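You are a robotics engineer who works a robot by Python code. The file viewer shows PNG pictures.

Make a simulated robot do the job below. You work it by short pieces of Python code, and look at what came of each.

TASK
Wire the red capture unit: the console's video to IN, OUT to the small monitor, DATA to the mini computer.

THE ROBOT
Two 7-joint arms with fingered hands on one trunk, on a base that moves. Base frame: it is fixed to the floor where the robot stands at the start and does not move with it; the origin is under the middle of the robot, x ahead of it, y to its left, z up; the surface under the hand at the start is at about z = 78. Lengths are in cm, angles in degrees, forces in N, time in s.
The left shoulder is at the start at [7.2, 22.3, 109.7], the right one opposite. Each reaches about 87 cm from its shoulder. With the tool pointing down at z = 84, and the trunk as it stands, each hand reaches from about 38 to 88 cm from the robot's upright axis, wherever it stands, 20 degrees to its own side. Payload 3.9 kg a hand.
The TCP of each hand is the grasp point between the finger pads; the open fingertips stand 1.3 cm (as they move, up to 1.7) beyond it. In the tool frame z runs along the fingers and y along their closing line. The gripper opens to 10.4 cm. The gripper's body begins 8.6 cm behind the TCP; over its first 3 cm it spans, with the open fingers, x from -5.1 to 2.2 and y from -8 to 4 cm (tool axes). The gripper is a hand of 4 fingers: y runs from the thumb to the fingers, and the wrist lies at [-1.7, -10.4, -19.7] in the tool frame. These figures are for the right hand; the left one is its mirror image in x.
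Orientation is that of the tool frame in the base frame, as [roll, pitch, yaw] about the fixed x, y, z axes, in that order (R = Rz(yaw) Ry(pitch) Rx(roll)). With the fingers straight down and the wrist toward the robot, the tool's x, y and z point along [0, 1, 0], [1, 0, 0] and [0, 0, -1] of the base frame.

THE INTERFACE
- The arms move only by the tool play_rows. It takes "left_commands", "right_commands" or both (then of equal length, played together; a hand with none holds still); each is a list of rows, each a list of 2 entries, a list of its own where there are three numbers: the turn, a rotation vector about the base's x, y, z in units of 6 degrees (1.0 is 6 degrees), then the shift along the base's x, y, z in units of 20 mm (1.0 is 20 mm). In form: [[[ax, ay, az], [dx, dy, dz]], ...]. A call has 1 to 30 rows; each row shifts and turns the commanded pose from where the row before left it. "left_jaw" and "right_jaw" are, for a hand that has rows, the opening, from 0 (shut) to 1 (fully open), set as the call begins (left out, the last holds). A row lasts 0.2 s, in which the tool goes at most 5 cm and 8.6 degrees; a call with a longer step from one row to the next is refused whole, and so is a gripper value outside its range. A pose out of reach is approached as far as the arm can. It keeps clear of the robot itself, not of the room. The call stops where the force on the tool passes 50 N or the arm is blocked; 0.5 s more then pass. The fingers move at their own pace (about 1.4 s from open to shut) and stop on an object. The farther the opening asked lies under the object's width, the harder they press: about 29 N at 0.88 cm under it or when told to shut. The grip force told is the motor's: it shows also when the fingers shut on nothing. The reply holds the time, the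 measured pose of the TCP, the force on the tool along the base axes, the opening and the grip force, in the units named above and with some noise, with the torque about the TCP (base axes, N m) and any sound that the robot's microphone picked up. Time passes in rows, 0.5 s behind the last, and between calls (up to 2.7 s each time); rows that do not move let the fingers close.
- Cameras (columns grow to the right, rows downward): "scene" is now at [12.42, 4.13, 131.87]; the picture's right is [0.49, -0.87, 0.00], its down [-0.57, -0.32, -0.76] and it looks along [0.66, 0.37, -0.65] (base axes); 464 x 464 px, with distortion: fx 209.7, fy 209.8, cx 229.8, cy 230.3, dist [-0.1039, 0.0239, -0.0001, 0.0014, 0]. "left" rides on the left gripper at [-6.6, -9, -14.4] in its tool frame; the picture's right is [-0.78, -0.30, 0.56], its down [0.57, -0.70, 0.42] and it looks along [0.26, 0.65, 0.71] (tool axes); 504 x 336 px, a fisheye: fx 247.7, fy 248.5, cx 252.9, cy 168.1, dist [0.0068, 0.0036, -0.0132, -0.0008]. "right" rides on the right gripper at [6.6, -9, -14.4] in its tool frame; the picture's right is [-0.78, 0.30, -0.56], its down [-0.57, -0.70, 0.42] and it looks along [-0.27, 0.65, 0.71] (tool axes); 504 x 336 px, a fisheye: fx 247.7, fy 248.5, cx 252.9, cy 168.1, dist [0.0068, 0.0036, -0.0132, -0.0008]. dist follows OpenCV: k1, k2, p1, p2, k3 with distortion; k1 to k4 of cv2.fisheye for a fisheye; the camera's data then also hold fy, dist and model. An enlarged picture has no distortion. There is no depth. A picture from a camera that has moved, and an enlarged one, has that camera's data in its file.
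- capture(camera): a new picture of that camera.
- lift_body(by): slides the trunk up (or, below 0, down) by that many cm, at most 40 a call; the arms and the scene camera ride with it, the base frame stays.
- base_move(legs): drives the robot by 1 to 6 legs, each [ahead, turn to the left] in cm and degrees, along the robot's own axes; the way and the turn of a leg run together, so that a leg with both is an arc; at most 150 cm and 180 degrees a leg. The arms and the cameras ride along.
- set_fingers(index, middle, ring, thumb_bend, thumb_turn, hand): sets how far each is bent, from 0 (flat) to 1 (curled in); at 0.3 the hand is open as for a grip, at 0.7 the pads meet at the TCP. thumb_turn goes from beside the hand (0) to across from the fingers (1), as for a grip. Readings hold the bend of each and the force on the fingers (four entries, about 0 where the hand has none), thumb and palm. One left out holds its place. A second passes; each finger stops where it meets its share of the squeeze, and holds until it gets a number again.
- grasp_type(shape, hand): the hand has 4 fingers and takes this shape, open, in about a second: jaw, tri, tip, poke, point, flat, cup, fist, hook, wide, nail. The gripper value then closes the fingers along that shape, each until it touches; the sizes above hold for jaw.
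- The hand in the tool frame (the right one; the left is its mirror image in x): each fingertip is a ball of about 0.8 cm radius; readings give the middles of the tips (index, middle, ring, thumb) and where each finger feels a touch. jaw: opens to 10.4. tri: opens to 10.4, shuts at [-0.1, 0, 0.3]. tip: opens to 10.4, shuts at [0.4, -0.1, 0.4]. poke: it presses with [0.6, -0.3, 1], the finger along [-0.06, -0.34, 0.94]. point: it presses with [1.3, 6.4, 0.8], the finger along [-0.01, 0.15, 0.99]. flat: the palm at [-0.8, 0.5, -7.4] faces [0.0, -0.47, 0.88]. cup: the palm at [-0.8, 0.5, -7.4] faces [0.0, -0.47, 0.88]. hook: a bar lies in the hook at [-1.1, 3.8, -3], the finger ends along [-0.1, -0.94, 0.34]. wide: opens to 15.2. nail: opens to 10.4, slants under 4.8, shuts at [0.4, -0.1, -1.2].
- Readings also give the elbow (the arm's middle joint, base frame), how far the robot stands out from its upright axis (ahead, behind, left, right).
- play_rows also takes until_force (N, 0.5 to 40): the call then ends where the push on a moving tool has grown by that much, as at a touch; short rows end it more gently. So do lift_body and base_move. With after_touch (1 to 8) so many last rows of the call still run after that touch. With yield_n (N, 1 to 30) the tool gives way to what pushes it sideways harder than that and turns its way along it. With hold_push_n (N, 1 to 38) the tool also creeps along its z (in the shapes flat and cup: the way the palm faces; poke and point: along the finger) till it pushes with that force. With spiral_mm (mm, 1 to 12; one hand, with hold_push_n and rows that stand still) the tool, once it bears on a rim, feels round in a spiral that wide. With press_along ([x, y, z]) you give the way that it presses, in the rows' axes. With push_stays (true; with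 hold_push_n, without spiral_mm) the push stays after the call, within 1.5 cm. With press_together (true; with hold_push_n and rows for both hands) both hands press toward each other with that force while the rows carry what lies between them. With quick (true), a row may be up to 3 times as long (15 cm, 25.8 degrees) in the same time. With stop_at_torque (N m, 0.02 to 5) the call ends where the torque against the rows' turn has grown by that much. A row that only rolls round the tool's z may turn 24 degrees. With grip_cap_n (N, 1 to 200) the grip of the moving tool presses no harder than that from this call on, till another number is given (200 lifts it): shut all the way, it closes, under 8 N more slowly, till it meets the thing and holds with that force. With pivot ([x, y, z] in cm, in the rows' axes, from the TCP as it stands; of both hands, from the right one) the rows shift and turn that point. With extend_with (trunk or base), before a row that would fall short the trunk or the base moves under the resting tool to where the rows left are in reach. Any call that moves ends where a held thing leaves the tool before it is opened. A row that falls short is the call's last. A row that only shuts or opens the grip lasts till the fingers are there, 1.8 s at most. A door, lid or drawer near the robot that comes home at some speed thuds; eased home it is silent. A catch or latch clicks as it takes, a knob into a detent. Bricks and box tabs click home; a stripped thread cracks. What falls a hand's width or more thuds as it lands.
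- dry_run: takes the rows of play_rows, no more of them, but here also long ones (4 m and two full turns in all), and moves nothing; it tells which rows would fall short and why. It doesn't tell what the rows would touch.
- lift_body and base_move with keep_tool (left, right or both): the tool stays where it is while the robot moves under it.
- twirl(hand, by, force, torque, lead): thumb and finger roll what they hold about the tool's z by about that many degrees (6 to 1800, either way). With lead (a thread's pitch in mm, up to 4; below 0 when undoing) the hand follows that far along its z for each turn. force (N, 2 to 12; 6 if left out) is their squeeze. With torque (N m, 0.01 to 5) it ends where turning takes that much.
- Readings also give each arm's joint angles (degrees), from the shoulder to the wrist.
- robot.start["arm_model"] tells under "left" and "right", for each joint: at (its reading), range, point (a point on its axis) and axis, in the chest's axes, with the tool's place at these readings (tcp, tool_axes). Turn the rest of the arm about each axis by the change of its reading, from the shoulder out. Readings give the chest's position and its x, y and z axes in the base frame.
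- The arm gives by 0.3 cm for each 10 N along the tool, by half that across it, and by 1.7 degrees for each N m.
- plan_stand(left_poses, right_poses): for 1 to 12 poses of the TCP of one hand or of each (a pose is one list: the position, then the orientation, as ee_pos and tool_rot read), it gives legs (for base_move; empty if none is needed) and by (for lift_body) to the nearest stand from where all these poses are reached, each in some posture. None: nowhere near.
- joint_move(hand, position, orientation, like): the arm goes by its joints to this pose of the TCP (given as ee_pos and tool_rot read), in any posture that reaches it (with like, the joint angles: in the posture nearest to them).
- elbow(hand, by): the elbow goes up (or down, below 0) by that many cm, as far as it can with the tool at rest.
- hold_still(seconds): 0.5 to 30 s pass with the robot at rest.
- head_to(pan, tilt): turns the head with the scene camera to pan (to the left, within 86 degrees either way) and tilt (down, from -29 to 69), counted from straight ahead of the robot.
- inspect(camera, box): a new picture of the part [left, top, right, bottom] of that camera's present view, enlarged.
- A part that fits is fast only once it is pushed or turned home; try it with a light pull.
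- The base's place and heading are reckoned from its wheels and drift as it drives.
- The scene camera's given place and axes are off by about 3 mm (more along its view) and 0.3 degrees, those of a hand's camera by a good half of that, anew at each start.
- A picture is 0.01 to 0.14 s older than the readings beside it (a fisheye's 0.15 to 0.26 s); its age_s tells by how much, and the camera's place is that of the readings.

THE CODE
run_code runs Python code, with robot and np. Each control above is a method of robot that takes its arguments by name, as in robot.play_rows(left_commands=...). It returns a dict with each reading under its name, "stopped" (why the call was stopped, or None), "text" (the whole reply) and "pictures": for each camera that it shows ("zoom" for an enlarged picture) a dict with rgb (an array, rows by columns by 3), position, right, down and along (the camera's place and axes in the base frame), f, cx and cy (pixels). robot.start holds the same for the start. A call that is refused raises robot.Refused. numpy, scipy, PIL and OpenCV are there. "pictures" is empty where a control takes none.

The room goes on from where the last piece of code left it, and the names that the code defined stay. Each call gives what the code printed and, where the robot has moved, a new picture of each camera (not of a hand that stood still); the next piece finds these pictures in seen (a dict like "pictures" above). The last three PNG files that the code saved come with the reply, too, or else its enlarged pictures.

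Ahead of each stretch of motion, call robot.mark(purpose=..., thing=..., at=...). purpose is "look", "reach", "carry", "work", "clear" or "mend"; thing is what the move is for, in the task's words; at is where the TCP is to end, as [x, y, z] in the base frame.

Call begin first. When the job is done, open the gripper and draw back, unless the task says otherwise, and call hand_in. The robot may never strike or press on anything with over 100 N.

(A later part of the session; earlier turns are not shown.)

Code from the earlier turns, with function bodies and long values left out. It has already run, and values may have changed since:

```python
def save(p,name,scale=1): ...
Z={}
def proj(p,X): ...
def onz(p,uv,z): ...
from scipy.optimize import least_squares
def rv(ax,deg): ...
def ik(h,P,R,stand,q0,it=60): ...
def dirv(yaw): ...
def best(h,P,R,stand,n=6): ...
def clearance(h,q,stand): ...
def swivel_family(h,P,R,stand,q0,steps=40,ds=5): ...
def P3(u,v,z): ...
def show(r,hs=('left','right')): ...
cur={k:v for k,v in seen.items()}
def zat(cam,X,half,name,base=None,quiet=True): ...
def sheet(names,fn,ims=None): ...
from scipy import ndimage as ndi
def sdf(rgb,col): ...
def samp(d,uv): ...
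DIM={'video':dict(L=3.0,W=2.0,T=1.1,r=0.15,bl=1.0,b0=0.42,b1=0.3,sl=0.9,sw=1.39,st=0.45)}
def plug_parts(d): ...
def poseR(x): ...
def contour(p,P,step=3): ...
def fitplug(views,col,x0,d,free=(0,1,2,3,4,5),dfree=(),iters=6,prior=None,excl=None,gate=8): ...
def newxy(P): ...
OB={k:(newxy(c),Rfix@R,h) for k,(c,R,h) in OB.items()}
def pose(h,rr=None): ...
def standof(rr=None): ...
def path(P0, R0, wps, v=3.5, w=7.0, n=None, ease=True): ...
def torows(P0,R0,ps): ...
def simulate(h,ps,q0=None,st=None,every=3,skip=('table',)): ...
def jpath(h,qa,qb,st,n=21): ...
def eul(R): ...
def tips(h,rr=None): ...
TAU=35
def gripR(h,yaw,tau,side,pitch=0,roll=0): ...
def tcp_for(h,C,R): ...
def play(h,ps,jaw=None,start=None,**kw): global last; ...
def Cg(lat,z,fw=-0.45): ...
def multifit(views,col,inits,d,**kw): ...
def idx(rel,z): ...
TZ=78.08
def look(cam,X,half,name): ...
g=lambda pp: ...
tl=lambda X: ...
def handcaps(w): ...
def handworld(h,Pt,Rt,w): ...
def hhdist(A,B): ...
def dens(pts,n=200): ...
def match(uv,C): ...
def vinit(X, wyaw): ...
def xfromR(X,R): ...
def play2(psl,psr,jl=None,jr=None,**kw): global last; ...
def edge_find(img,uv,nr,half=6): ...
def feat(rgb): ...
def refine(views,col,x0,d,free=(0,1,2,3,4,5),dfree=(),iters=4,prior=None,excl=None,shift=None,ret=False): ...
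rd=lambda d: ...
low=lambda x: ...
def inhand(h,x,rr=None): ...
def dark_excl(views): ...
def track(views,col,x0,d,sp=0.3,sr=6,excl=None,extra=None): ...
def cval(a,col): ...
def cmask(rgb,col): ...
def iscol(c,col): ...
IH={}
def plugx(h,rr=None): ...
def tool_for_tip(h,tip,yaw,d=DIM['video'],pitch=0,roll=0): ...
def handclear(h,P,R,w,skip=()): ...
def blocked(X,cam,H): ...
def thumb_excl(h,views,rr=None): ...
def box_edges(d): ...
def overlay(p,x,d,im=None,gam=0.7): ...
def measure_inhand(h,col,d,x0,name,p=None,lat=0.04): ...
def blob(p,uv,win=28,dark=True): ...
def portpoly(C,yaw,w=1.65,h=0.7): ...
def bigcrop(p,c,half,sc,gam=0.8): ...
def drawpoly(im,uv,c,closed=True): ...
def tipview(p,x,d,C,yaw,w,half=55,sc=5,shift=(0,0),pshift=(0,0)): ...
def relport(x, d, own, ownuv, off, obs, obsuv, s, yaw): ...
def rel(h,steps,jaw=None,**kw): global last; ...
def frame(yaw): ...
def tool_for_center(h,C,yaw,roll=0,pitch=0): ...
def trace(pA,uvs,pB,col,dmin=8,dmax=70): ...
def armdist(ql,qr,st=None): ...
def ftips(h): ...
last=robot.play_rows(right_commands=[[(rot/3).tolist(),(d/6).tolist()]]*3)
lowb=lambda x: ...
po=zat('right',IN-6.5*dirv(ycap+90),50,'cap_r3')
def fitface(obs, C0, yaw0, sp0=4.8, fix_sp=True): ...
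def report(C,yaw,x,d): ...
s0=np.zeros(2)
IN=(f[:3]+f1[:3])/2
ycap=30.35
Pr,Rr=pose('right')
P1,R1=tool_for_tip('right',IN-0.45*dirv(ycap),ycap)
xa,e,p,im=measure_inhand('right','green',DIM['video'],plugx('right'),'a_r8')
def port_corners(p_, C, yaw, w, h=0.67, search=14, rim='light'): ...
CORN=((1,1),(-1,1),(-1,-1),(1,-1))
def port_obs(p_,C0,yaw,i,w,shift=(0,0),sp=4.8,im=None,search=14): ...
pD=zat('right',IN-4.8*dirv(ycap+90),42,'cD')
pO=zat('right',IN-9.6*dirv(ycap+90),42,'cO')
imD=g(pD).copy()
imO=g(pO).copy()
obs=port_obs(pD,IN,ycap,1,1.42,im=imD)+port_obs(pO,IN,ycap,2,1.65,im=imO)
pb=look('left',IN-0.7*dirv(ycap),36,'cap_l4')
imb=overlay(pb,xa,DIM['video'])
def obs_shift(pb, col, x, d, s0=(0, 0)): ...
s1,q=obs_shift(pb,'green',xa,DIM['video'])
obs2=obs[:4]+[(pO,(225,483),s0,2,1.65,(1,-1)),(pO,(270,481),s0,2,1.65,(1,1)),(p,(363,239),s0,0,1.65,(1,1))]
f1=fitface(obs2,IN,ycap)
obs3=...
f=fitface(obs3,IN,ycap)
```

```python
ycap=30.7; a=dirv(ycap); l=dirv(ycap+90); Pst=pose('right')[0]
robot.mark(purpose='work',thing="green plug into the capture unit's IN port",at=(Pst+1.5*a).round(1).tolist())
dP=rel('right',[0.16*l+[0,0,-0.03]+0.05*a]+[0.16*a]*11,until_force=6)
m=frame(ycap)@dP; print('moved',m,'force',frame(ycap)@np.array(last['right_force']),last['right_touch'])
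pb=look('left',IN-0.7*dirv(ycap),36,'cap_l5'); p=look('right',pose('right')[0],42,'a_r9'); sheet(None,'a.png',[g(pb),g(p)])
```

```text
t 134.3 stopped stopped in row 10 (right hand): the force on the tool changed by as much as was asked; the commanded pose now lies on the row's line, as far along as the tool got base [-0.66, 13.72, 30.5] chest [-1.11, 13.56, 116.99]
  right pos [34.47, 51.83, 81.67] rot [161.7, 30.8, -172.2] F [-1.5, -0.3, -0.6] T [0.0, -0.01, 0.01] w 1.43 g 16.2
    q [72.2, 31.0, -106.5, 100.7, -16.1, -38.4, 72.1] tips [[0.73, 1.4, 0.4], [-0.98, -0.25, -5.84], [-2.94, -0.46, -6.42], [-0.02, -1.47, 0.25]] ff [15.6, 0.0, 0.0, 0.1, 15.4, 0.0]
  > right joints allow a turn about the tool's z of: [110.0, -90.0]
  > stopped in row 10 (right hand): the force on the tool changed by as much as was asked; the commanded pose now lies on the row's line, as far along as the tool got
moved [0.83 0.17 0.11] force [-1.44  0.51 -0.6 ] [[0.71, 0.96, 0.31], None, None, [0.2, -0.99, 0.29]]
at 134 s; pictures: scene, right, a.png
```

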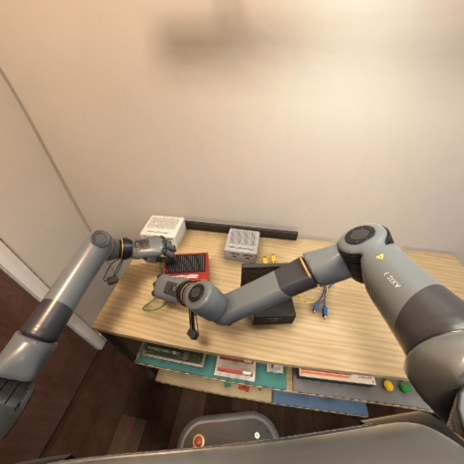

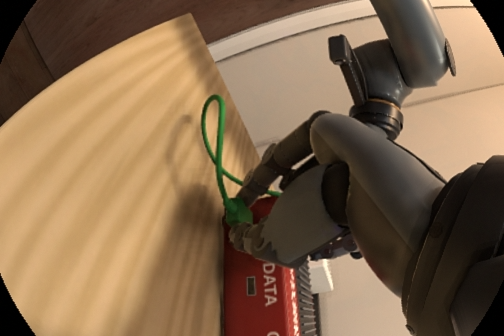

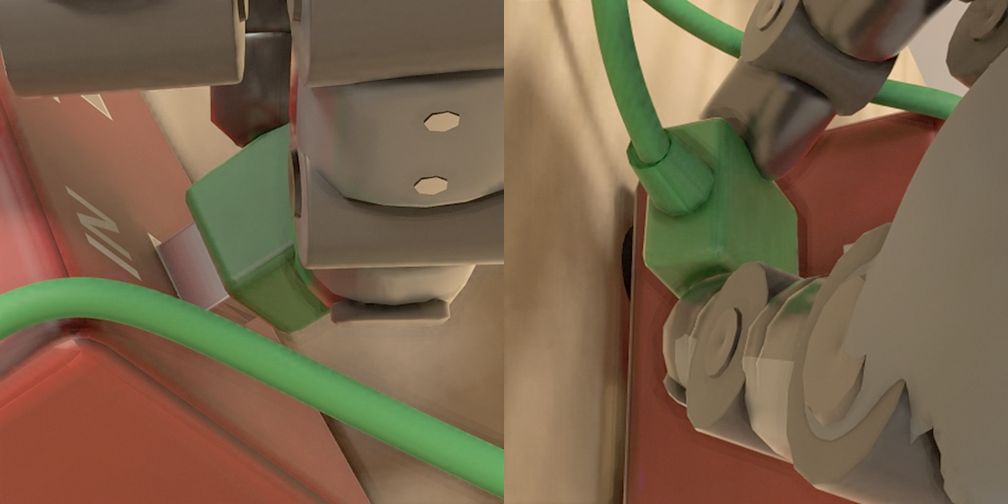

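```python
dP=rel('right',[0.13*a]*12,until_force=14)
m=frame(ycap)@dP; print('moved',m,'force',frame(ycap)@np.array(last['right_force']),last['right_touch'],last['left_force'])
pb=look('left',IN-0.7*dirv(ycap),36,'cap_l5'); p=look('right',pose('right')[0],42,'a_r9'); sheet(None,'a.png',[g(pb),g(p)])
```

```text
t 137.5 stopped stopped in row 12 (right hand): the force on the tool changed by as much as was asked; the commanded pose now lies on the row's line, as far along as the tool got base [-0.65, 13.73, 30.5] chest [-1.11, 13.37, 116.99]
  right pos [34.96, 52.3, 81.69] rot [162.0, 30.4, -172.1] F [-3.5, -3.4, 1.1] T [0.0, 0.02, 0.01] w 1.39 g 16.0
    q [72.1, 30.8, -105.9, 99.4, -15.1, -37.0, 71.5] tips [[0.85, 1.27, 0.34], [-0.98, -0.25, -5.84], [-2.94, -0.46, -6.42], [-0.12, -1.64, 0.35]] ff [15.2, 0.0, 0.1, 0.1, 16.8, 0.0]
  > right joints allow a turn about the tool's z of: [110.0, -100.0]
  > heard: snap
  > stopped in row 12 (right hand): the force on the tool changed by as much as was asked; the commanded pose now lies on the row's line, as far along as the tool got
moved [0.66 0.15 0.02] force [-4.75 -1.14  1.1 ] [[0.69, 0.91, 0.46], None, None, [0.12, -1.07, 0.28]] [0.4, 1.1, 12.6]
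at 137 s; pictures: scene, right, a.png
```

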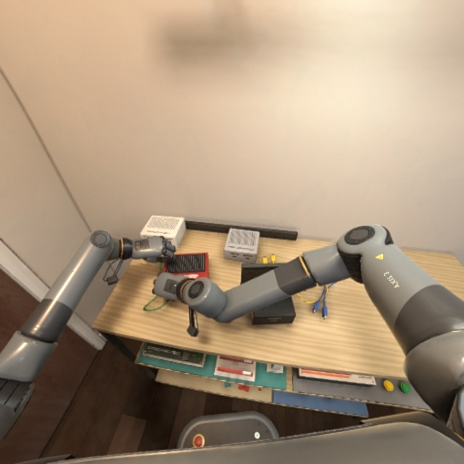

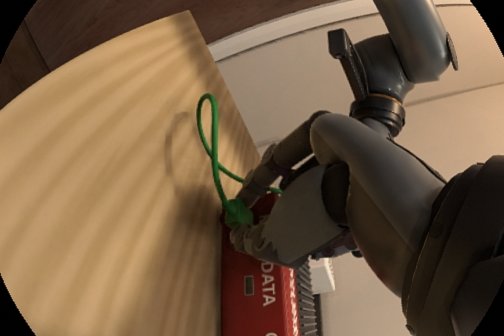

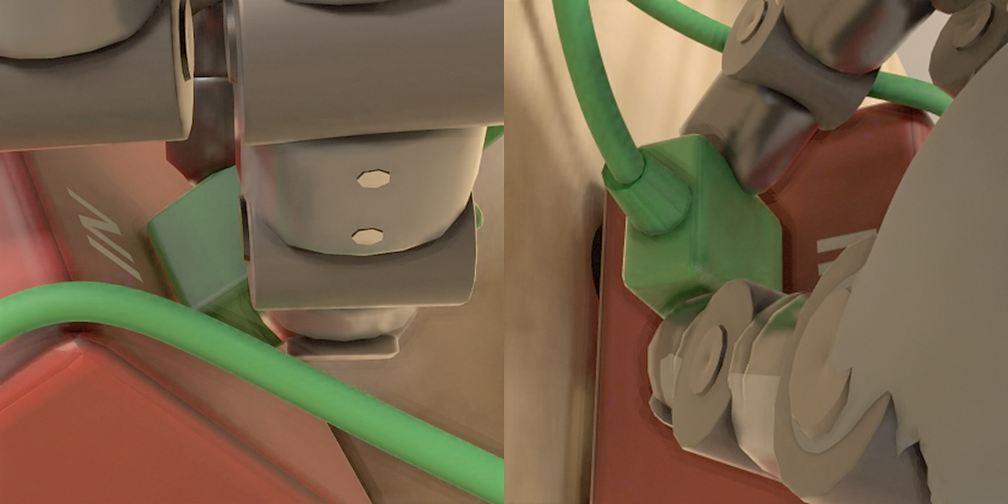

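```python
robot.mark(purpose='work',thing="light pull on the plug in IN",at=(pose('right')[0]-0.2*a).round(1).tolist())
dP=rel('right',[-0.16*a]*3+[0*a]*2)
print('moved',frame(ycap)@dP,'force',frame(ycap)@np.array(last['right_force']))
pb=look('left',IN-0.7*dirv(ycap),36,'cap_l6'); sheet(None,'a.png',[g(pb)])
```

```text
t 138.8 stopped None base [-0.66, 13.72, 30.4] chest [-1.11, 13.58, 116.92]
  right pos [34.93, 52.34, 81.58] rot [161.9, 31.0, -172.2] F [1.6, 0.2, -0.9] T [-0.01, 0.0, -0.02] w 1.35 g 16.7
    q [71.9, 30.9, -105.9, 99.8, -15.7, -37.8, 71.3] tips [[0.85, 1.27, 0.34], [-0.98, -0.25, -5.84], [-2.94, -0.46, -6.42], [-0.12, -1.64, 0.35]] ff [14.6, 0.0, 0.0, 0.0, 15.6, 0.0]
  > right joints allow a turn about the tool's z of: [110.0, -90.0]
moved [-0.01  0.05 -0.11] force [ 1.48 -0.64 -0.9 ]
at 139 s; pictures: scene, left, a.png
```

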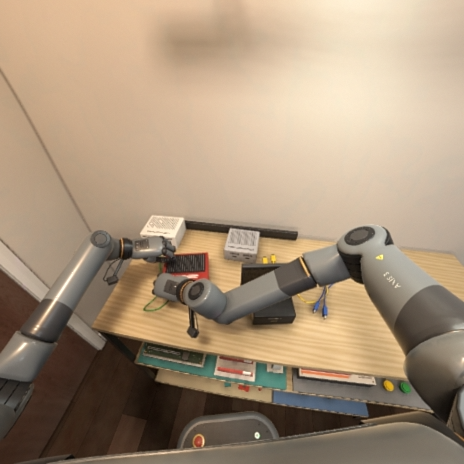

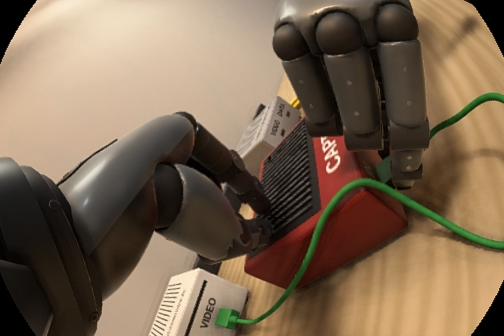

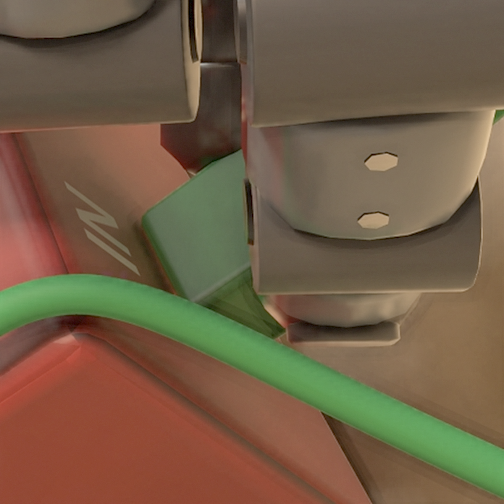

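```python
dP=rel('right',[-0.16*a]+[0*a]*2)
Fp=frame(ycap)@np.array(last['right_force']); print('moved',frame(ycap)@dP,'force',Fp)
pb=look('left',IN-0.7*dirv(ycap),36,'cap_l6'); sheet(None,'a.png',[g(pb)])
cur['scene']=robot.capture(camera='scene')['pictures']['scene']; save(zat('scene',(50,4,79),40,'s1'),'b.png')
Pr,Rr=pose('right'); RB=gripR('right',170,8,1)
psr=path(Pr,Rr,[(Pr-1.5*a+[0,0,4],Rr),((36,44,97),None),((48,24,107),None),((47,3,98),RB)],v=3.2,w=6)
simulate('right',psr,every=2);
```

```text
t 139.7 stopped None base [-0.65, 13.72, 30.5] chest [-1.07, 13.63, 116.92]
  right pos [34.83, 52.17, 81.61] rot [161.7, 31.0, -172.3] F [4.6, 1.6, -1.8] T [0.03, -0.01, -0.03] w 1.32 g 16.5
    q [71.7, 31.0, -105.9, 100.1, -16.0, -38.2, 71.2] tips [[0.85, 1.27, 0.34], [-0.98, -0.25, -5.84], [-2.94, -0.46, -6.42], [-0.15, -1.42, 0.22]] ff [14.6, 0.0, 0.0, 0.0, 14.4, 0.0]
  > right joints allow a turn about the tool's z of: [110.0, -90.0]
moved [-0.17 -0.1   0.03] force [ 4.77 -0.97 -1.8 ]
0 [34.4 52.1 82.6] [  71   32 -104  102  -14  -39   68] err 0.0 m 41 [(1.9, 'cap', 'curl'), (3.1, 'screen', 'fore')]
2 [33.6 50.7 87.6] [  74   37 -101  113   -5  -44   63] err 0.0 m 31 [(5.2, 'screen', 'fore'), (6.8, 'cap', 'curl')]
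4 [34.6 47.7 92.8] [ 78  46 -97 124   6 -46  60] err 0.0 m 20 [(8.1, 'screen', 'fore'), (11.8, 'cap', 'curl')]
6 [36.1 43.8 97.2] [ 81  57 -94 133  17 -46  58] err 0.0 m 10 [(8.6, 'screen', 'thumb'), (16.1, 'cap', 'curl')]
8 [ 38.8  39.6 100.6] [ 85  69 -92 140  29 -42  54] err 0.0 m 4 [(5.7, 'screen', 'thumb'), (19.3, 'cap', 'curl')]
10 [ 42.2  35.4 103.4] [ 90  82 -91 143  45 -36  46] err 0.2 m 1 [(6.3, 'screen', 'thumb'), (21.4, 'monbase', 'thumb')]
12 [ 45.6  30.8 105.6] [ 94  93 -90 143  67 -33  31] err 1.2 m 1 [(8.9, 'screen', 'thumb'), (23.7, 'monbase', 'thumb')]
14 [ 47.9  25.4 106.9] [ 96 104 -87 143  89 -36  15] err 1.2 m 1 [(10.5, 'screen', 'thumb'), (25.0, 'wall', 'curl')]
16 [ 48.   19.3 106.5] [ 95 115 -85 143 105 -39   3] err 2.9 m 1 [(10.8, 'screen', 'thumb'), (25.2, 'monbase', 'curl')]
18 [ 47.9  13.6 104.6] [ 92 125 -86 143 115 -42  -7] err 3.4 m 1 [(8.5, 'screen', 'curl'), (23.6, 'monbase', 'curl')]
20 [ 47.6   8.2 101.7] [ 87 133 -88 143 121 -44 -17] err 2.7 m 1 [(7.1, 'screen', 'curl'), (21.6, 'monbase', 'curl')]
22 [47.1  3.8 98.6] [ 83 137 -91 143 124 -44 -25] err 1.2 m 1 [(8.1, 'screen', 'curl'), (19.6, 'monbase', 'curl')]
23 [47.  3. 98.] [ 81 137 -91 143 125 -43 -26] err 0.8 m 1 [(8.5, 'screen', 'curl'), (19.2, 'monbase', 'curl')]
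at 140 s; pictures: scene, a.png, b.png
```

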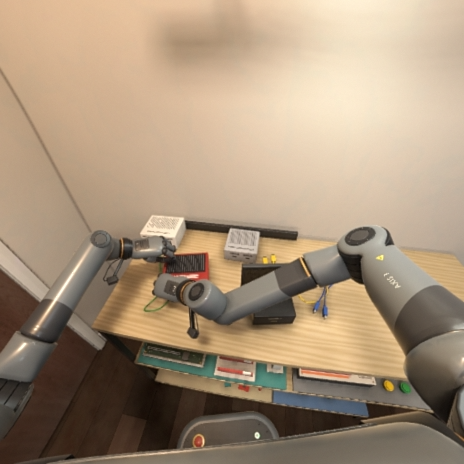

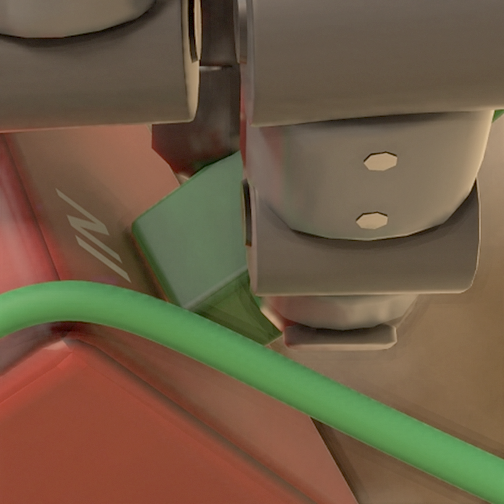

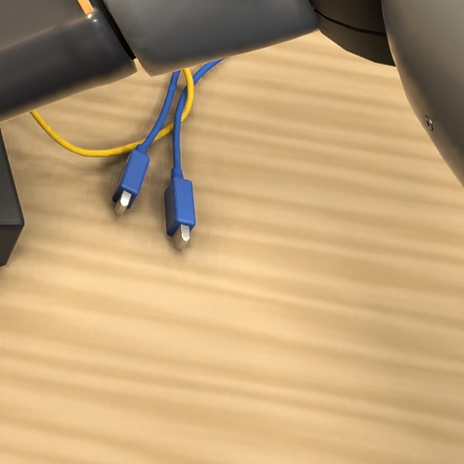

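```python
robot.mark(purpose='clear',thing="green plug in IN",at=[34,52,100])
rel('right',[0.28*a,0*a,0*a],jaw=0.29)
Pr,Rr=pose('right'); Pl,Rl=pose('left')
play2(path(Pl,Rl,[(Pl+[0,0.5,3],Rl)],n=4),path(Pr,Rr,[(Pr-1.0*a+[0,0,4],Rr)],n=4))
last=robot.lift_body(by=14); show(last)
Pr,Rr=pose('right'); RB=gripR('right',172,5,1)
psr=path(Pr,Rr,[((44,40,105),None),((55,22,106),None),((52,6,100),None),((46,3,90),RB)],v=3.4,w=6)
simulate('right',psr,every=2);
```

```text
t 141.3 stopped None base [-0.66, 13.72, 30.4] chest [-1.11, 13.59, 116.92]
  right pos [34.91, 52.19, 81.62] rot [161.8, 31.0, -172.2] F [0.2, -0.5, 0.5] T [0.01, 0.01, 0.01] w 2.91 g 0.0
    q [71.6, 30.9, -105.8, 99.6, -16.0, -37.6, 71.2] tips [[0.91, 2.09, 0.4], [-1.12, -0.39, -4.58], [-3.06, -0.67, -5.49], [-0.12, -2.39, 0.28]] ff [0.0, 0.1, 0.1, 0.0, 0.1, 0.0]
  > right joints allow a turn about the tool's z of: [110.0, -100.0]
t 143.1 stopped None base [-0.66, 13.72, 30.5] chest [-0.92, 13.55, 116.97]
  left pos [43.05, 58.0, 87.4] rot [153.7, -15.3, 44.5] F [0.2, 0.2, -0.4] T [-0.01, -0.01, -0.02] w 0.31 g 0.1
    q [20.3, 40.2, -12.4, 98.0, 93.1, -62.3, -69.3] tips [[-0.76, 0.83, 0.46], [1.11, -0.32, -4.47], [3.04, -0.71, -5.42], [-0.04, -1.09, 0.27]] ff [0.1, 0.0, 0.0, 0.0, 0.0, 0.0]
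  right pos [34.16, 51.68, 85.59] rot [161.9, 30.9, -172.1] F [0.0, 0.0, 0.6] T [0.01, -0.02, -0.02] w 2.91 g 0.1
    q [77.0, 33.8, -105.8, 107.4, -10.2, -41.0, 69.4] tips [[0.91, 2.09, 0.4], [-1.12, -0.39, -4.58], [-3.06, -0.67, -5.49], [-0.12, -2.39, 0.28]] ff [0.1, 0.1, 0.1, 0.0, 0.1, 0.0]
  > left joints allow a turn about the tool's z of: [150.0, -110.0]
  > right joints allow a turn about the tool's z of: [120.0, -90.0]
t 145.4 stopped None base [-0.66, 13.72, 30.5] chest [-0.92, 13.71, 130.64]
  left pos [43.05, 57.96, 101.28] rot [153.9, -15.3, 44.5] F [0.0, 0.4, 0.6] T [-0.02, -0.04, -0.02] w 0.31 g 0.0
    q [20.4, 40.5, -12.5, 98.1, 93.2, -62.3, -69.1] tips [[-0.76, 0.83, 0.46], [1.11, -0.32, -4.47], [3.04, -0.71, -5.42], [-0.04, -1.09, 0.27]] ff [0.0, 0.1, 0.0, 0.1, 0.0, 0.0]
  right pos [34.13, 51.79, 99.46] rot [161.9, 30.8, -172.1] F [-0.5, 0.1, -0.7] T [-0.02, 0.04, 0.01] w 2.91 g 0.0
    q [77.5, 34.0, -106.0, 107.7, -9.9, -40.9, 69.6] tips [[0.91, 2.09, 0.4], [-1.12, -0.39, -4.58], [-3.06, -0.67, -5.49], [-0.12, -2.39, 0.28]] ff [0.0, 0.1, 0.1, 0.0, 0.0, 0.0]
0 [ 34.9  51.  100. ] [  76   36 -105  109   -9  -41   67] err 0.0 m 34 [(10.3, 'screen', 'fore'), (18.0, 'cap', 'thumb')]
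2 [ 38.4  47.1 102.5] [  76   47 -102  117   -3  -38   64] err 0.0 m 26 [(11.5, 'screen', 'fore'), (20.3, 'cap', 'thumb')]
4 [ 42.4  42.1 104.6] [  76   60 -100  124    3  -32   61] err 0.0 m 20 [(8.9, 'screen', 'thumb'), (22.7, 'cap', 'thumb')]
6 [ 46.5  36.8 105.3] [  76   72 -100  127   10  -25   57] err 0.0 m 16 [(8.4, 'screen', 'thumb'), (23.0, 'monbase', 'thumb')]
8 [ 50.7  31.6 105.7] [  78   82 -104  128   19  -17   50] err 0.0 m 16 [(9.4, 'screen', 'thumb'), (22.1, 'wall', 'curl')]
10 [ 54.2  25.9 106. ] [  88   91 -114  129   38  -10   36] err 0.0 m 15 [(9.9, 'screen', 'thumb'), (20.2, 'wall', 'curl')]
12 [ 54.9  19.3 105.8] [  96  101 -120  133   74  -13    3] err 0.0 m 10 [(9.3, 'screen', 'thumb'), (21.1, 'wall', 'curl')]
14 [ 54.1  12.8 104.1] [  85  110 -110  135   97  -17  -21] err 0.0 m 8 [(8.0, 'screen', 'curl'), (22.5, 'monbase', 'curl')]
16 [ 52.5   7.1 101.1] [  77  116 -106  134  112  -18  -36] err 0.0 m 9 [(6.9, 'screen', 'curl'), (21.0, 'monbase', 'curl')]
18 [49.6  4.  95.9] [  66  114 -105  134  111  -13  -36] err 0.0 m 10 [(6.9, 'screen', 'curl'), (17.3, 'monbase', 'curl')]
20 [46.6  3.  91. ] [  50  110 -104  133   76   -2   -6] err 0.0 m 10 [(7.9, 'screen', 'curl'), (13.2, 'monbase', 'curl')]
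21 [46.  3. 90.] [ 32 108 -89 132  60   0  10] err 0.2 m 12 [(8.0, 'screen', 'palm'), (12.4, 'monbase', 'curl')]
at 145 s; pictures: scene, right, left
```

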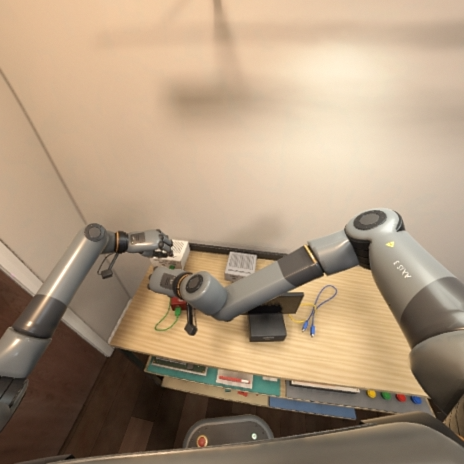

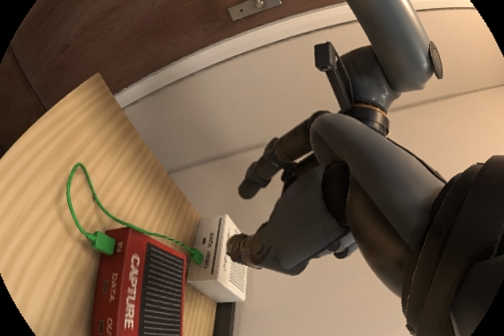

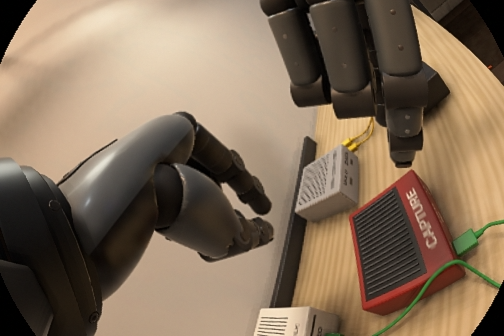

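```python
cur.update(seen)
p=zat('scene',(50,4,79),26,'bl_s'); sheet(None,'a.png',[np.array(p['rgb']),np.array(Z['s1']['rgb'])])
m=ndi.binary_opening(cmask(p['rgb'],'blue')>0,iterations=8); lab,n=ndi.label(m); B={}
for i in range(1,n+1):
    c=ndi.center_of_mass(lab==i); X0=onz(p,(c[1],c[0]),79.05)
    x,e=multifit([p],'blue',[[*X0,90,0,yw] for yw in (170,185)],DIM['video'],free=(0,1,5)); x,_,e=refine([p],'blue',x,DIM['video'],free=(0,1,3,5)); print(x,e); B[i]=x
xb2=min(B.values(),key=lambda x:x[1]); sheet(None,'b.png',[overlay(p,xb2,DIM['video'])])
for tau in (-10,20):
    RB=gripR('right',xb2[5],tau,1); Ph=tcp_for('right',xb2[:3]+[0,0,5],RB); print(tau)
    psr=path(Pr,Rr,[((44,40,105),None),((55,22,106),None),((52,5,99),RB),(Ph,RB)],v=3.4,w=6)
    q=np.array(last['right_joint angles'])
    for k,(P,R) in enumerate(psr):
        q,e,m_,_=ik('right',P,R,standof(),q,16)
        if k>9 and k%2==0: print(k,P,np.round(q),clearance('right',q,standof())[:1])
```

```text
[ 50.45   9.04  79.05  92.28   0.   172.68] (0.74, 82)
[ 49.8    6.3   79.05  89.94   0.   190.32] (0.23, 72)
-10
10 [ 53.72  26.9  105.92] [  90.   89. -116.  128.   32.   -9.   32.] [(10.0, 'screen', 'thumb')]
12 [ 54.96  20.61 105.94] [ 107.   97. -133.  132.   70.   -9.   -4.] [(9.6, 'screen', 'thumb')]
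14 [ 54.29  14.28 104.71] [  92.  109. -115.  135.   96.  -17.  -32.] [(8.6, 'screen', 'curl')]
16 [ 53.19   8.31 102.41] [  82.  116. -108.  135.  112.  -20.  -51.] [(7.0, 'screen', 'curl')]
18 [51.7   5.   97.63] [  72.  114. -107.  133.  117.  -16.  -58.] [(6.0, 'screen', 'curl')]
20 [50.81  5.33 91.2 ] [  60.  105. -105.  129.  110.   -5.  -56.] [(5.2, 'screen', 'curl')]
22 [50.26  6.15 85.6 ] [  65.   94. -116.  122.  113.    4.  -58.] [(4.3, 'screen', 'curl')]
20
10 [ 53.77  26.81 105.92] [ 116.   74. -146.  113.   18.   18.   68.] [(12.1, 'screen', 'thumb')]
12 [ 54.96  20.49 105.93] [ 101.   87. -130.  104.  -18.   33.   98.] [(10.4, 'screen', 'thumb')]
14 [ 54.26  14.14 104.67] [  84.   96. -114.  103.  -28.   43.  103.] [(8.4, 'screen', 'curl')]
16 [ 53.14   8.17 102.33] [  72.  101. -107.  101.  -28.   49.  101.] [(6.6, 'screen', 'curl')]
18 [51.69  5.01 97.44] [  61.   98. -103.   97.  -27.   50.   99.] [(6.1, 'screen', 'curl')]
20 [50.89  5.34 90.98] [ 51.  91. -99.  92. -24.  45.  93.] [(5.3, 'screen', 'palm')]
22 [50.41  6.18 85.36] [ 44.  83. -96.  86. -23.  42.  89.] [(4.3, 'screen', 'palm')]
at 145 s; pictures: a.png, b.png
```

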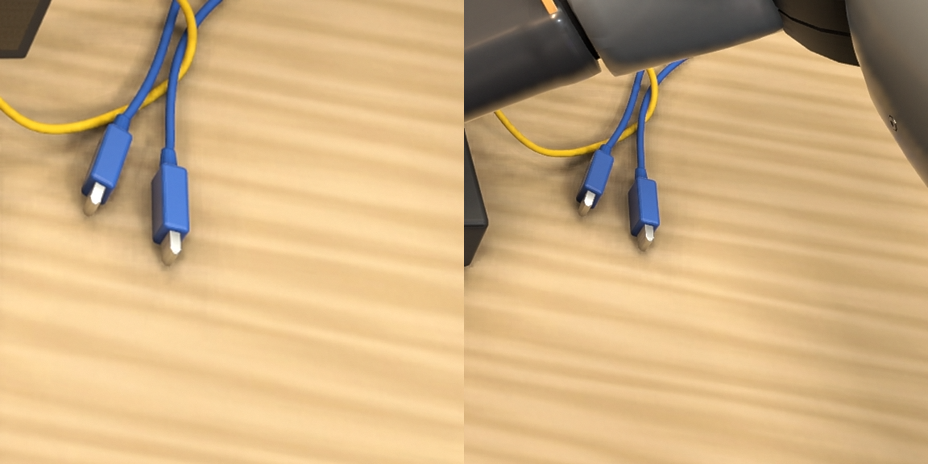

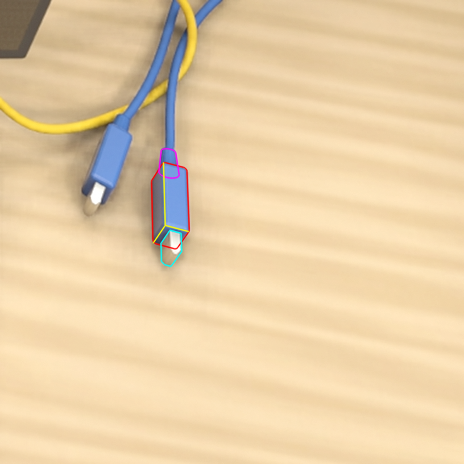

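```python
for tau in (-12,0,12):
    G=lambda y:gripR('right',y,tau,1)
    wps=[((44,40,105),None),((55,22,106),None),((52,5,99),G(190)),((49.5,6.2,80),G(190)),((48,0,100),G(170)),((52,-8,116),G(130)),((58,-8,128),G(100)),((52,-10,121),G(100)),((49,-14,105),G(100)),((46,-12,89),G(105)),((39,0,85),G(110)),((35,15,84),G(110)),((32,28,83),G(105)),((32,37,80),G(100))]
    q=np.array(last['right_joint angles']); P0,R0=Pr,Rr; print(tau); Rk=None
    seg=[wps[:4]]+[[w] for w in wps[4:]]
    for s_ in seg:
        worst=0; cl=99
        for P,R in path(P0,R0,s_,v=3.4,w=7,ease=False):
            q,e,m_,_=ik('right',P,R,standof(),q,14); worst=max(worst,e); cl=min(cl,[c for c in clearance('right',q,standof()) if c[1] in('screen','monbase')][0][0])
        P0,R0=P,R; print('  ',P,np.round(q),'err %.1f cl %.1f'%(worst,cl))
```

```text
-12
   [49.5  6.2 80. ] [ -2.  81. -52. 113.  58.  -6. -24.] err 5.8 cl 4.6
   [ 48.   0. 100.] [-64.  69.  29. 143.  62. -32. -15.] err 0.9 cl 5.2
   [ 52.  -8. 116.] [-40.  49.  50. 143.  57. -81.  14.] err 7.5 cl 16.3
   [ 58.  -8. 128.] [ -29.   82.   54.  135.   63. -100.   51.] err 4.5 cl 32.7
   [ 52. -10. 121.] [-42.  63.  56. 143.  53. -97.  49.] err 5.5 cl 35.4
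   [ 49. -14. 105.] [-47.  32.  26. 143.  15. -78.  33.] err 8.6 cl 26.5
   [ 46. -12.  89.] [-48.  12.   7. 132.  -7. -52.  23.] err 3.7 cl 21.1
   [39.  0. 85.] [-55.  -0. -15. 129. -36. -44.  31.] err 0.0 cl 13.3
   [35. 15. 84.] [-42.   1. -37. 117. -59. -62.  54.] err 0.0 cl 4.3
   [32. 28. 83.] [-24.  -8. -48.  96. -63. -79.  69.] err 0.0 cl 2.0
   [32. 37. 80.] [ -4. -16. -49.  70. -56. -87.  84.] err 0.0 cl 3.7
0
   [49.5  6.2 80. ] [ 35.  84. -97. 101.  10.  13.  41.] err 4.7 cl 4.3
   [ 48.   0. 100.] [ 31. 128. -86. 135.  16.  12.  54.] err 0.0 cl 5.2
   [ 52.  -8. 116.] [ 42. 146. -83. 137. -16.  21. 126.] err 11.3 cl 14.0
   [ 58.  -8. 128.] [ 32. 146. -55. 124. -30.  32. 171.] err 17.3 cl 21.7
   [ 52. -10. 121.] [ 53. 146. -76. 141. -48.  32. 171.] err 23.3 cl 18.3
   [ 49. -14. 105.] [ 30. 146. -95. 140. -27. -13. 150.] err 23.3 cl 15.3
   [ 46. -12.  89.] [  37.  116. -117.  125.  -42.  -36.  155.] err 0.0 cl 23.3
   [39.  0. 85.] [  22.   94. -105.  133.  -31.  -61.  138.] err 0.0 cl 14.1
   [35. 15. 84.] [ 19.  63. -92. 130. -17. -85. 121.] err 0.0 cl 4.2
   [32. 28. 83.] [ 19.  32. -84. 113. -13. -99. 115.] err 0.0 cl 1.8
   [32. 37. 80.] [ 21.  12. -79.  89. -12. -97. 115.] err 0.0 cl 3.0
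12
   [49.5  6.2 80. ] [  42.   80. -103.   88.   -9.   28.   70.] err 2.3 cl 4.0
   [ 48.   0. 100.] [ 43. 122. -94. 121. -14.  28.  91.] err 0.0 cl 4.9
   [ 52.  -8. 116.] [ 47. 146. -87. 127. -16.  32. 129.] err 5.4 cl 14.0
   [ 58.  -8. 128.] [ 37. 146. -62. 120. -24.  36. 171.] err 12.4 cl 25.2
   [ 52. -10. 121.] [ 54. 146. -83. 135. -39.  33. 171.] err 18.3 cl 19.9
   [ 49. -14. 105.] [  53.  146. -114.  134.  -27.    2.  144.] err 17.1 cl 18.6
   [ 46. -12.  89.] [  77.  123. -146.  115.  -70.  -18.  171.] err 6.5 cl 22.9
   [39.  0. 85.] [  32.   99. -115.  128.  -45.  -46.  159.] err 3.1 cl 14.4
   [35. 15. 84.] [ 21.  71. -96. 131. -23. -70. 134.] err 0.0 cl 4.1
   [32. 28. 83.] [ 19.  40. -85. 117. -15. -87. 125.] err 0.0 cl 1.7
   [32. 37. 80.] [ 20.  19. -80.  96. -14. -87. 123.] err 0.0 cl 2.5
at 145 s; pictures: none, as the robot has not moved
```

```python
import inspect as _i, time
print(OB)
print(last['text'] if 'text' in last else last.keys())
r=robot.capture(camera='scene'); cur.update(r['pictures'])
save(cur['scene']['rgb'],'s.png') if False else None
from PIL import Image
Image.fromarray(cur['scene']['rgb']).resize((1160,1160),Image.LANCZOS).save('s.png')
```

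```text
{'screen': (array([46.47, 22.76, 92.4 ]), array([[ 0.89, -0.45,  0.  ],
       [ 0.45,  0.89,  0.  ],
       [ 0.  ,  0.  ,  1.  ]]), array([0.75, 9.45, 5.9 ])), 'monbase': (array([45.99, 22.4 , 80.62]), array([[ 0.89, -0.46,  0.  ],
       [ 0.46,  0.89,  0.  ],
       [ 0.  ,  0.  ,  1.  ]]), array([6.5 , 5.95, 2.88])), 'cap': (array([44.04, 52.16, 80.72]), array([[ 0.86, -0.51,  0.  ],
       [ 0.51,  0.86,  0.  ],
       [ 0.  ,  0.  ,  1.  ]]), array([6.1 , 7.55, 2.63])), 'pc': (array([63.34, 39.71, 80.67]), array([[ 0.97, -0.26,  0.  ],
       [ 0.26,  0.97,  0.  ],
       [ 0.  ,  0.  ,  1.  ]]), array([6.  , 6.  , 2.92])), 'con': (array([56.14, 70.8 , 81.39]), array([[ 0.96, -0.29,  0.  ],
       [ 0.29,  0.96,  0.  ],
       [ 0.  ,  0.  ,  1.  ]]), array([6.  , 6.25, 3.31])), 'wall': (array([ 85.4 ,  25.79, 125.  ]), array([[ 0.96, -0.29,  0.  ],
       [ 0.29,  0.96,  0.  ],
       [ 0.  ,  0.  ,  1.  ]]), array([  5., 200., 125.])), 'table': (array([57.72, 12.05, 75.38]), array([[ 0.96, -0.29,  0.  ],
       [ 0.29,  0.96,  0.  ],
       [ 0.  ,  0.  ,  1.  ]]), array([25.  , 65.  ,  2.38])), 'bar': (array([70.11, 48.29, 79.47]), array([[ 0.96, -0.29,  0.  ],
       [ 0.29,  0.96,  0.  ],
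       [ 0.  ,  0.  ,  1.  ]]), array([ 1.  , 28.  ,  1.73]))}
time: 145.4
left_ee_pos: [43.05, 57.96, 101.28]
left_tool_rot: [153.9, -15.3, 44.5]
left_force: [0.0, 0.4, 0.6]
left_wrist_torque: [-0.02, -0.04, -0.02]
left_width: 0.31
left_gripper_force: 0.0
left_shape: tip
left_bend: [0.69, 0.93, 0.95, 0.69, 1.0]
left_finger forces: [0.0, 0.1, 0.0, 0.1, 0.0, 0.0]
left_fingertips: [[-0.76, 0.83, 0.46], [1.11, -0.32, -4.47], [3.04, -0.71, -5.42], [-0.04, -1.09, 0.27]]
left_joint angles: [20.4, 40.5, -12.5, 98.1, 93.2, -62.3, -69.1]
left_elbow: [-4.05, 57.93, 111.16]
right_ee_pos: [34.13, 51.79, 99.46]
right_tool_rot: [161.9, 30.8, -172.1]
right_force: [-0.5, 0.1, -0.7]
right_wrist_torque: [-0.02, 0.04, 0.01]
right_width: 2.91
right_gripper_force: 0.0
right_shape: tip
right_bend: [0.59, 0.93, 0.95, 0.59, 1.0]
right_finger forces: [0.0, 0.1, 0.1, 0.0, 0.0, 0.0]
right_fingertips: [[0.91, 2.09, 0.4], [-1.12, -0.39, -4.58], [-3.06, -0.67, -5.49], [-0.12, -2.39, 0.28]]
right_joint angles: [77.5, 34.0, -106.0, 107.7, -9.9, -40.9, 69.6]
right_elbow: [45.57, 7.15, 127.02]
trunk travel left (down, up): [-76.2, 17.8]
robot x, y, heading: [-0.66, 13.72, 30.5]
stands out: [63.9, 24.3, 47.5, 36.3]
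chest position: [-0.92, 13.71, 130.64]
chest axes: [[0.8612, 0.5083, -0.0006], [-0.5083, 0.8612, -0.0001], [0.0004, 0.0004, 1.0]]
head pan, tilt: [-4.9, 41.9]
at 145 s; pictures: s.png
```

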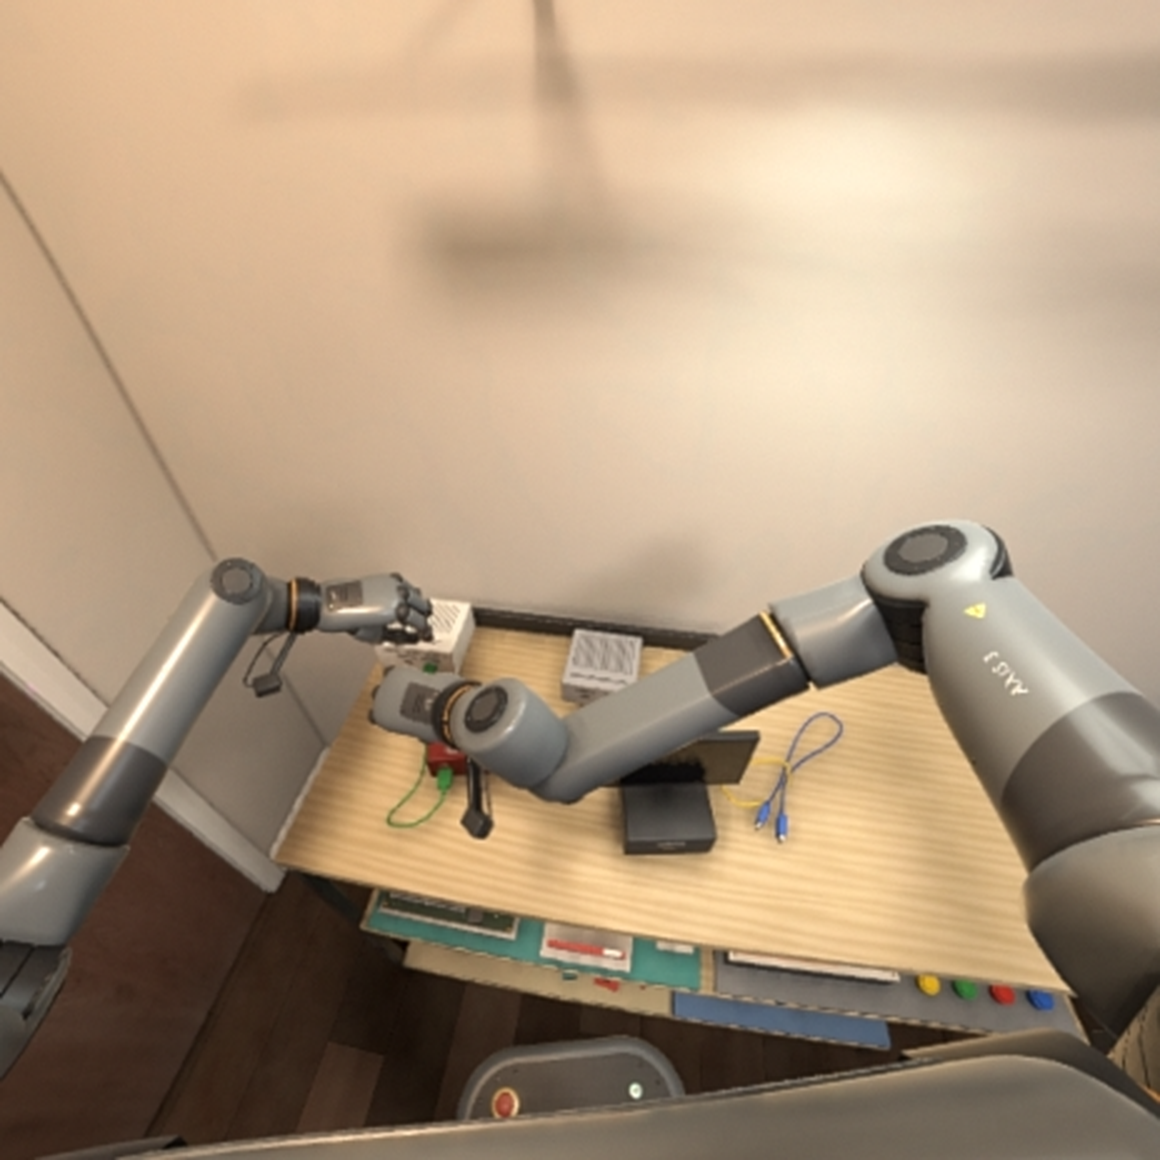

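```python
zat('scene',(56,5,79),55,'a.png')
print(standof())
print(DIM, TZ, TAU)
```

```text
(-0.92, 13.71, np.float64(30.550079329045623), 130.64)
{'video': {'L': 2.79, 'W': 1.95, 'T': 1.04, 'r': 0.15, 'bl': 0.95, 'b0': 0.41, 'b1': 0.3, 'sl': 0.9, 'sw': 1.39, 'st': 0.45}, 'data': {'L': 2.79, 'W': 1.6, 'T': 1.04, 'r': 0.15, 'bl': 0.95, 'b0': 0.41, 'b1': 0.3, 'sl': 0.9, 'sw': 1.2, 'st': 0.45}} 78.08 35
at 145 s; pictures: 304_zoom.png
```

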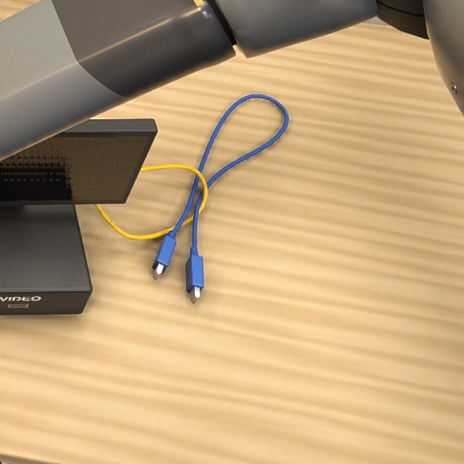

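```python
print(IH)
r=robot.capture(camera='right'); cur.update(r['pictures']); r=robot.capture(camera='left'); cur.update(r['pictures'])
Image.fromarray(np.vstack([cur['left']['rgb'],cur['right']['rgb']])).resize((1008,1344),Image.LANCZOS).save('s.png')
```

```text
{'left': (array([-0.03, -0.17,  0.31]), array([[ 0.8 ,  0.24,  0.55],
       [ 0.18, -0.97,  0.16],
       [ 0.57, -0.03, -0.82]])), 'right': (array([0.23, 0.2 , 0.74]), array([[-0.79,  0.32, -0.52],
       [ 0.21,  0.94,  0.25],
       [ 0.57,  0.09, -0.81]]))}
at 145 s; pictures: s.png
```

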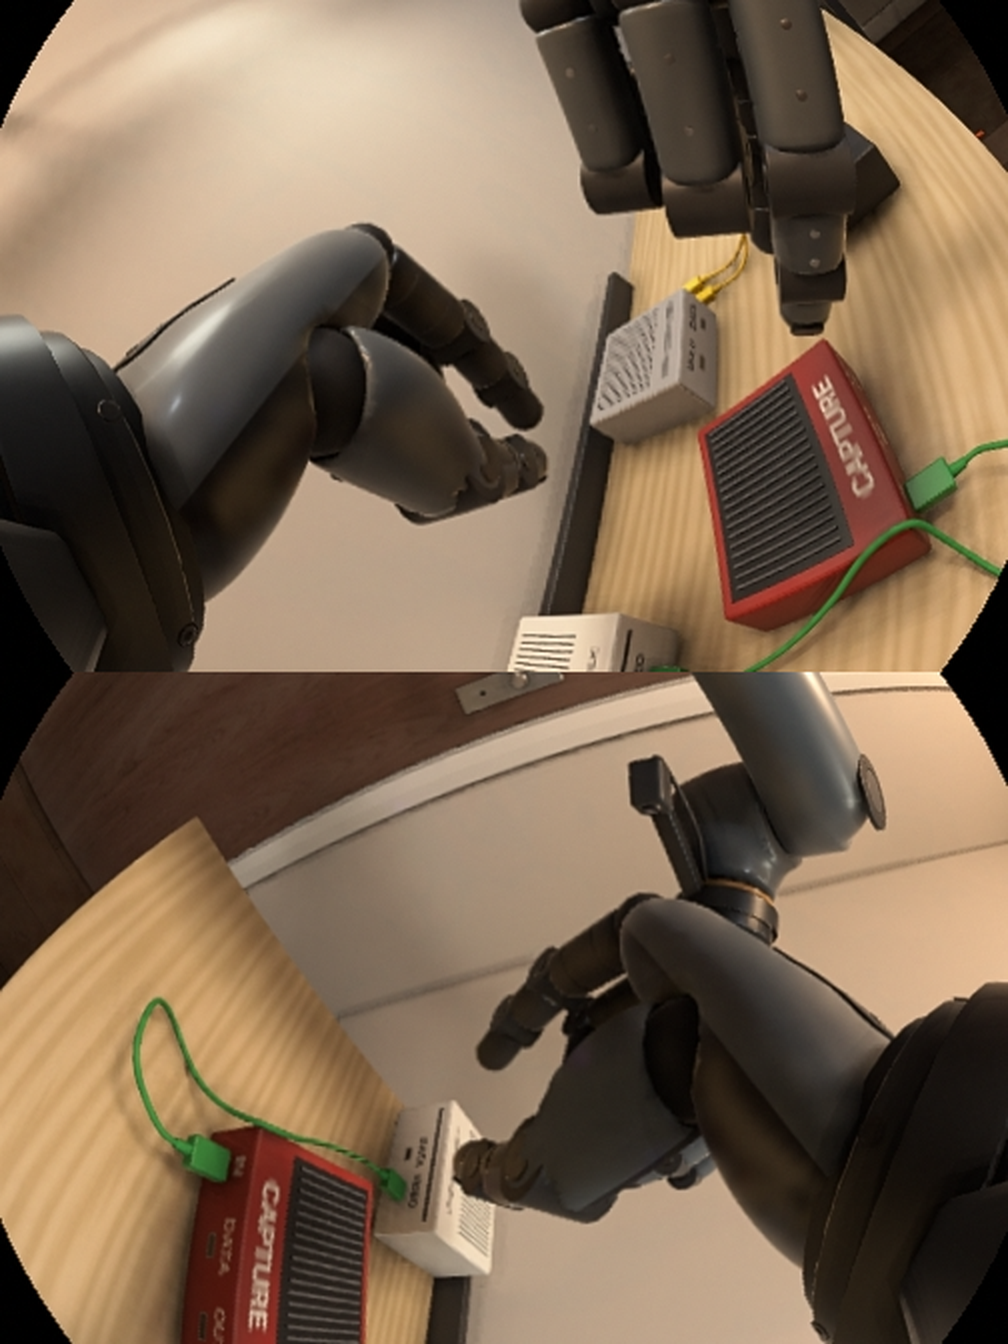

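```python
def handover_geo(tg,ta,og=0.6,oa=-0.55,wg=1.04,wa=1.95,rollg=0,pg=0):
    # plug frame: x forward, z up. giver: right, RI on broad faces, from the plug's right, thumb on top
    Rg=rv([1,0,0],90+rollg)@gripR('right',0,-tg,+1)
    Pg=tcp_for('right',[og,pg,0],Rg)
    Ra=gripR('left',0,ta,+1); Pa=tcp_for('left',[oa,0,0],Ra)
    return (Pg,Rg),(Pa,Ra)
(Pg,Rg),(Pa,Ra)=handover_geo(30,35); print(Rg, Ra)
for tg in (0,15,30,40,50,60):
    for ta in (35,42):
        (Pg,Rg),(Pa,Ra)=handover_geo(tg,ta)
        print(tg,ta,hhdist(handworld('right',Pg,Rg,1.04),handworld('left',Pa,Ra,1.95)),hhdist(handworld('right',Pg,Rg,1.04),handworld('left',Pa,Ra,3.3)),hhdist(handworld('right',Pg,Rg,2.2),handworld('left',Pa,Ra,1.95)))
```

```text
[[ 0.85 -0.18 -0.5 ]
 [ 0.48 -0.12  0.87]
 [-0.22 -0.98 -0.02]] [[ 0.8   0.17  0.57]
 [ 0.22 -0.98 -0.02]
 [ 0.56  0.14 -0.82]]
0 35 (-0.3, 'mid2', 'idx3') (-0.76, 'mid2', 'idx3') (-0.3, 'mid2', 'idx3')
0 42 (-0.34, 'mid2', 'idx3') (-0.79, 'mid2', 'idx3') (-0.34, 'mid2', 'idx3')
15 35 (0.05, 'mid2', 'idx3') (-0.54, 'mid2', 'idx3') (0.05, 'mid2', 'idx3')
15 42 (0.06, 'mid2', 'idx3') (-0.54, 'mid2', 'idx3') (0.06, 'mid2', 'idx3')
30 35 (0.54, 'mid2', 'idx3') (0.04, 'mid2', 'idx3') (0.54, 'mid2', 'idx3')
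30 42 (0.54, 'mid2', 'idx3') (0.05, 'mid2', 'idx3') (0.54, 'mid2', 'idx3')
40 35 (0.87, 'th3', 'idx3') (0.5, 'mid2', 'idx3') (0.61, 'th3', 'mid2')
40 42 (0.87, 'th3', 'idx3') (0.51, 'mid2', 'idx3') (0.89, 'th3', 'mid2')
50 35 (0.86, 'th3', 'idx3') (0.98, 'mid2', 'idx3') (0.61, 'th3', 'mid2')
50 42 (0.86, 'th3', 'idx3') (0.99, 'mid2', 'idx3') (0.89, 'th3', 'mid2')
60 35 (0.87, 'th3', 'idx3') (1.0, 'th3', 'mid2') (0.6, 'th3', 'mid2')
60 42 (0.87, 'th3', 'idx3') (1.21, 'th3', 'mid2') (0.88, 'th3', 'mid2')
at 145 s; pictures: none, as the robot has not moved
```

```python
OUT=np.array([41.2,44.9,80.7]); DAT=np.array([38.8,49.05,80.7]); MON=np.array([40.1,19.5,80.5]); PCD=np.array([58.3,35.3,80.6])
def gp(h,C,yaw,tau,side,back=0.45,roll=0):
    R=gripR(h,yaw,tau,side,roll=roll); return tcp_for(h,np.array(C,float)-back*dirv(yaw),R),R
def ins(h,port,yaw,side,tau=35): return gp(h,port-1.4*dirv(yaw),yaw,tau,side)
keys=[('R1 pick','right',gp('right',(49.8,6.3,79.3),190,-10,1,0)),
('R4 setA','right',gp('right',(32,37,79.3),100,-10,1,0)),
('R6 pinchB','right',gp('right',(42,-5,79.1),-73,35,-1)),
('R7 mon','right',ins('right',MON,27.7,-1)),
('L7 mon','left',ins('left',MON,27.7,1)),
('L1 pinchA','left',gp('left',(32,37,79.1),100,35,1)),
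('L2 OUT','left',ins('left',OUT,30.6,1)),
('L6 DATA','left',ins('left',DAT,30.6,1)),
('L5 pc','left',ins('left',PCD,15.2,1)),
('L4 y35','left',gp('left',(62,29,79.1),30,35,1)),
('L4 y20','left',gp('left',(62,29,79.1),30,20,1)),
('R4 y20','right',gp('right',(62,29,79.1),30,20,-1))]
def bestclear(h,P,R,st,skip=('table',)):
    out=[]
    for m,q,pts in best(h,P,R,st,4)[:4]:
        if q[5]>0: continue
        for q2,m2,p2 in swivel_family(h,P,R,st,q,steps=14,ds=9)+[(q,m,pts)]:
            c=[c for c in clearance(h,q2,st) if c[1] not in skip and c[2] not in('curl','thumb')][0]
            out.append((min(m2/5,c[0]),round(m2),c,np.round(q2).astype(int).tolist()))
        break
    return max(out,key=lambda o:o[0])[1:] if out else None
t0=time.time()
for hd in (5,17,30.5):
    st=(-0.9,13.7,hd,130.6); print('heading',hd)
    for nm,h,(P,R) in keys: print('  ',nm,bestclear(h,P,R,st))
print(time.time()-t0)
```

```text
heading 5
   R1 pick (41, (4.5, 'screen', 'palm'), [64, 54, -106, 98, 100, -7, -48])
   R4 setA (8, (8.9, 'cap', 'palm'), [46, -15, -104, 65, 15, -93, 114])
   R6 pinchB (45, (12.1, 'monbase', 'palm'), [-16, 23, -42, 99, -53, -64, 52])
Traceback (most recent call last):
  File "code108", line 29, in <module>
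    for nm,h,(P,R) in keys: print('  ',nm,bestclear(h,P,R,st))
                                          ~~~~~~~~~^^^^^^^^^^
  File "code108", line 22, in bestclear
    c=[c for c in clearance(h,q2,st) if c[1] not in skip and c[2] not in('curl','thumb')][0]
      ~~~~~~~~~~~~~~~~~~~~~~~~~~~~~~~~~~~~~~~~~~~~~~~~~~~~~~~~~~~~~~~~~~~~~~~~~~~~~~~~~~~^^^
IndexError: list index out of range
at 145 s; pictures: none, as the robot has not moved
```

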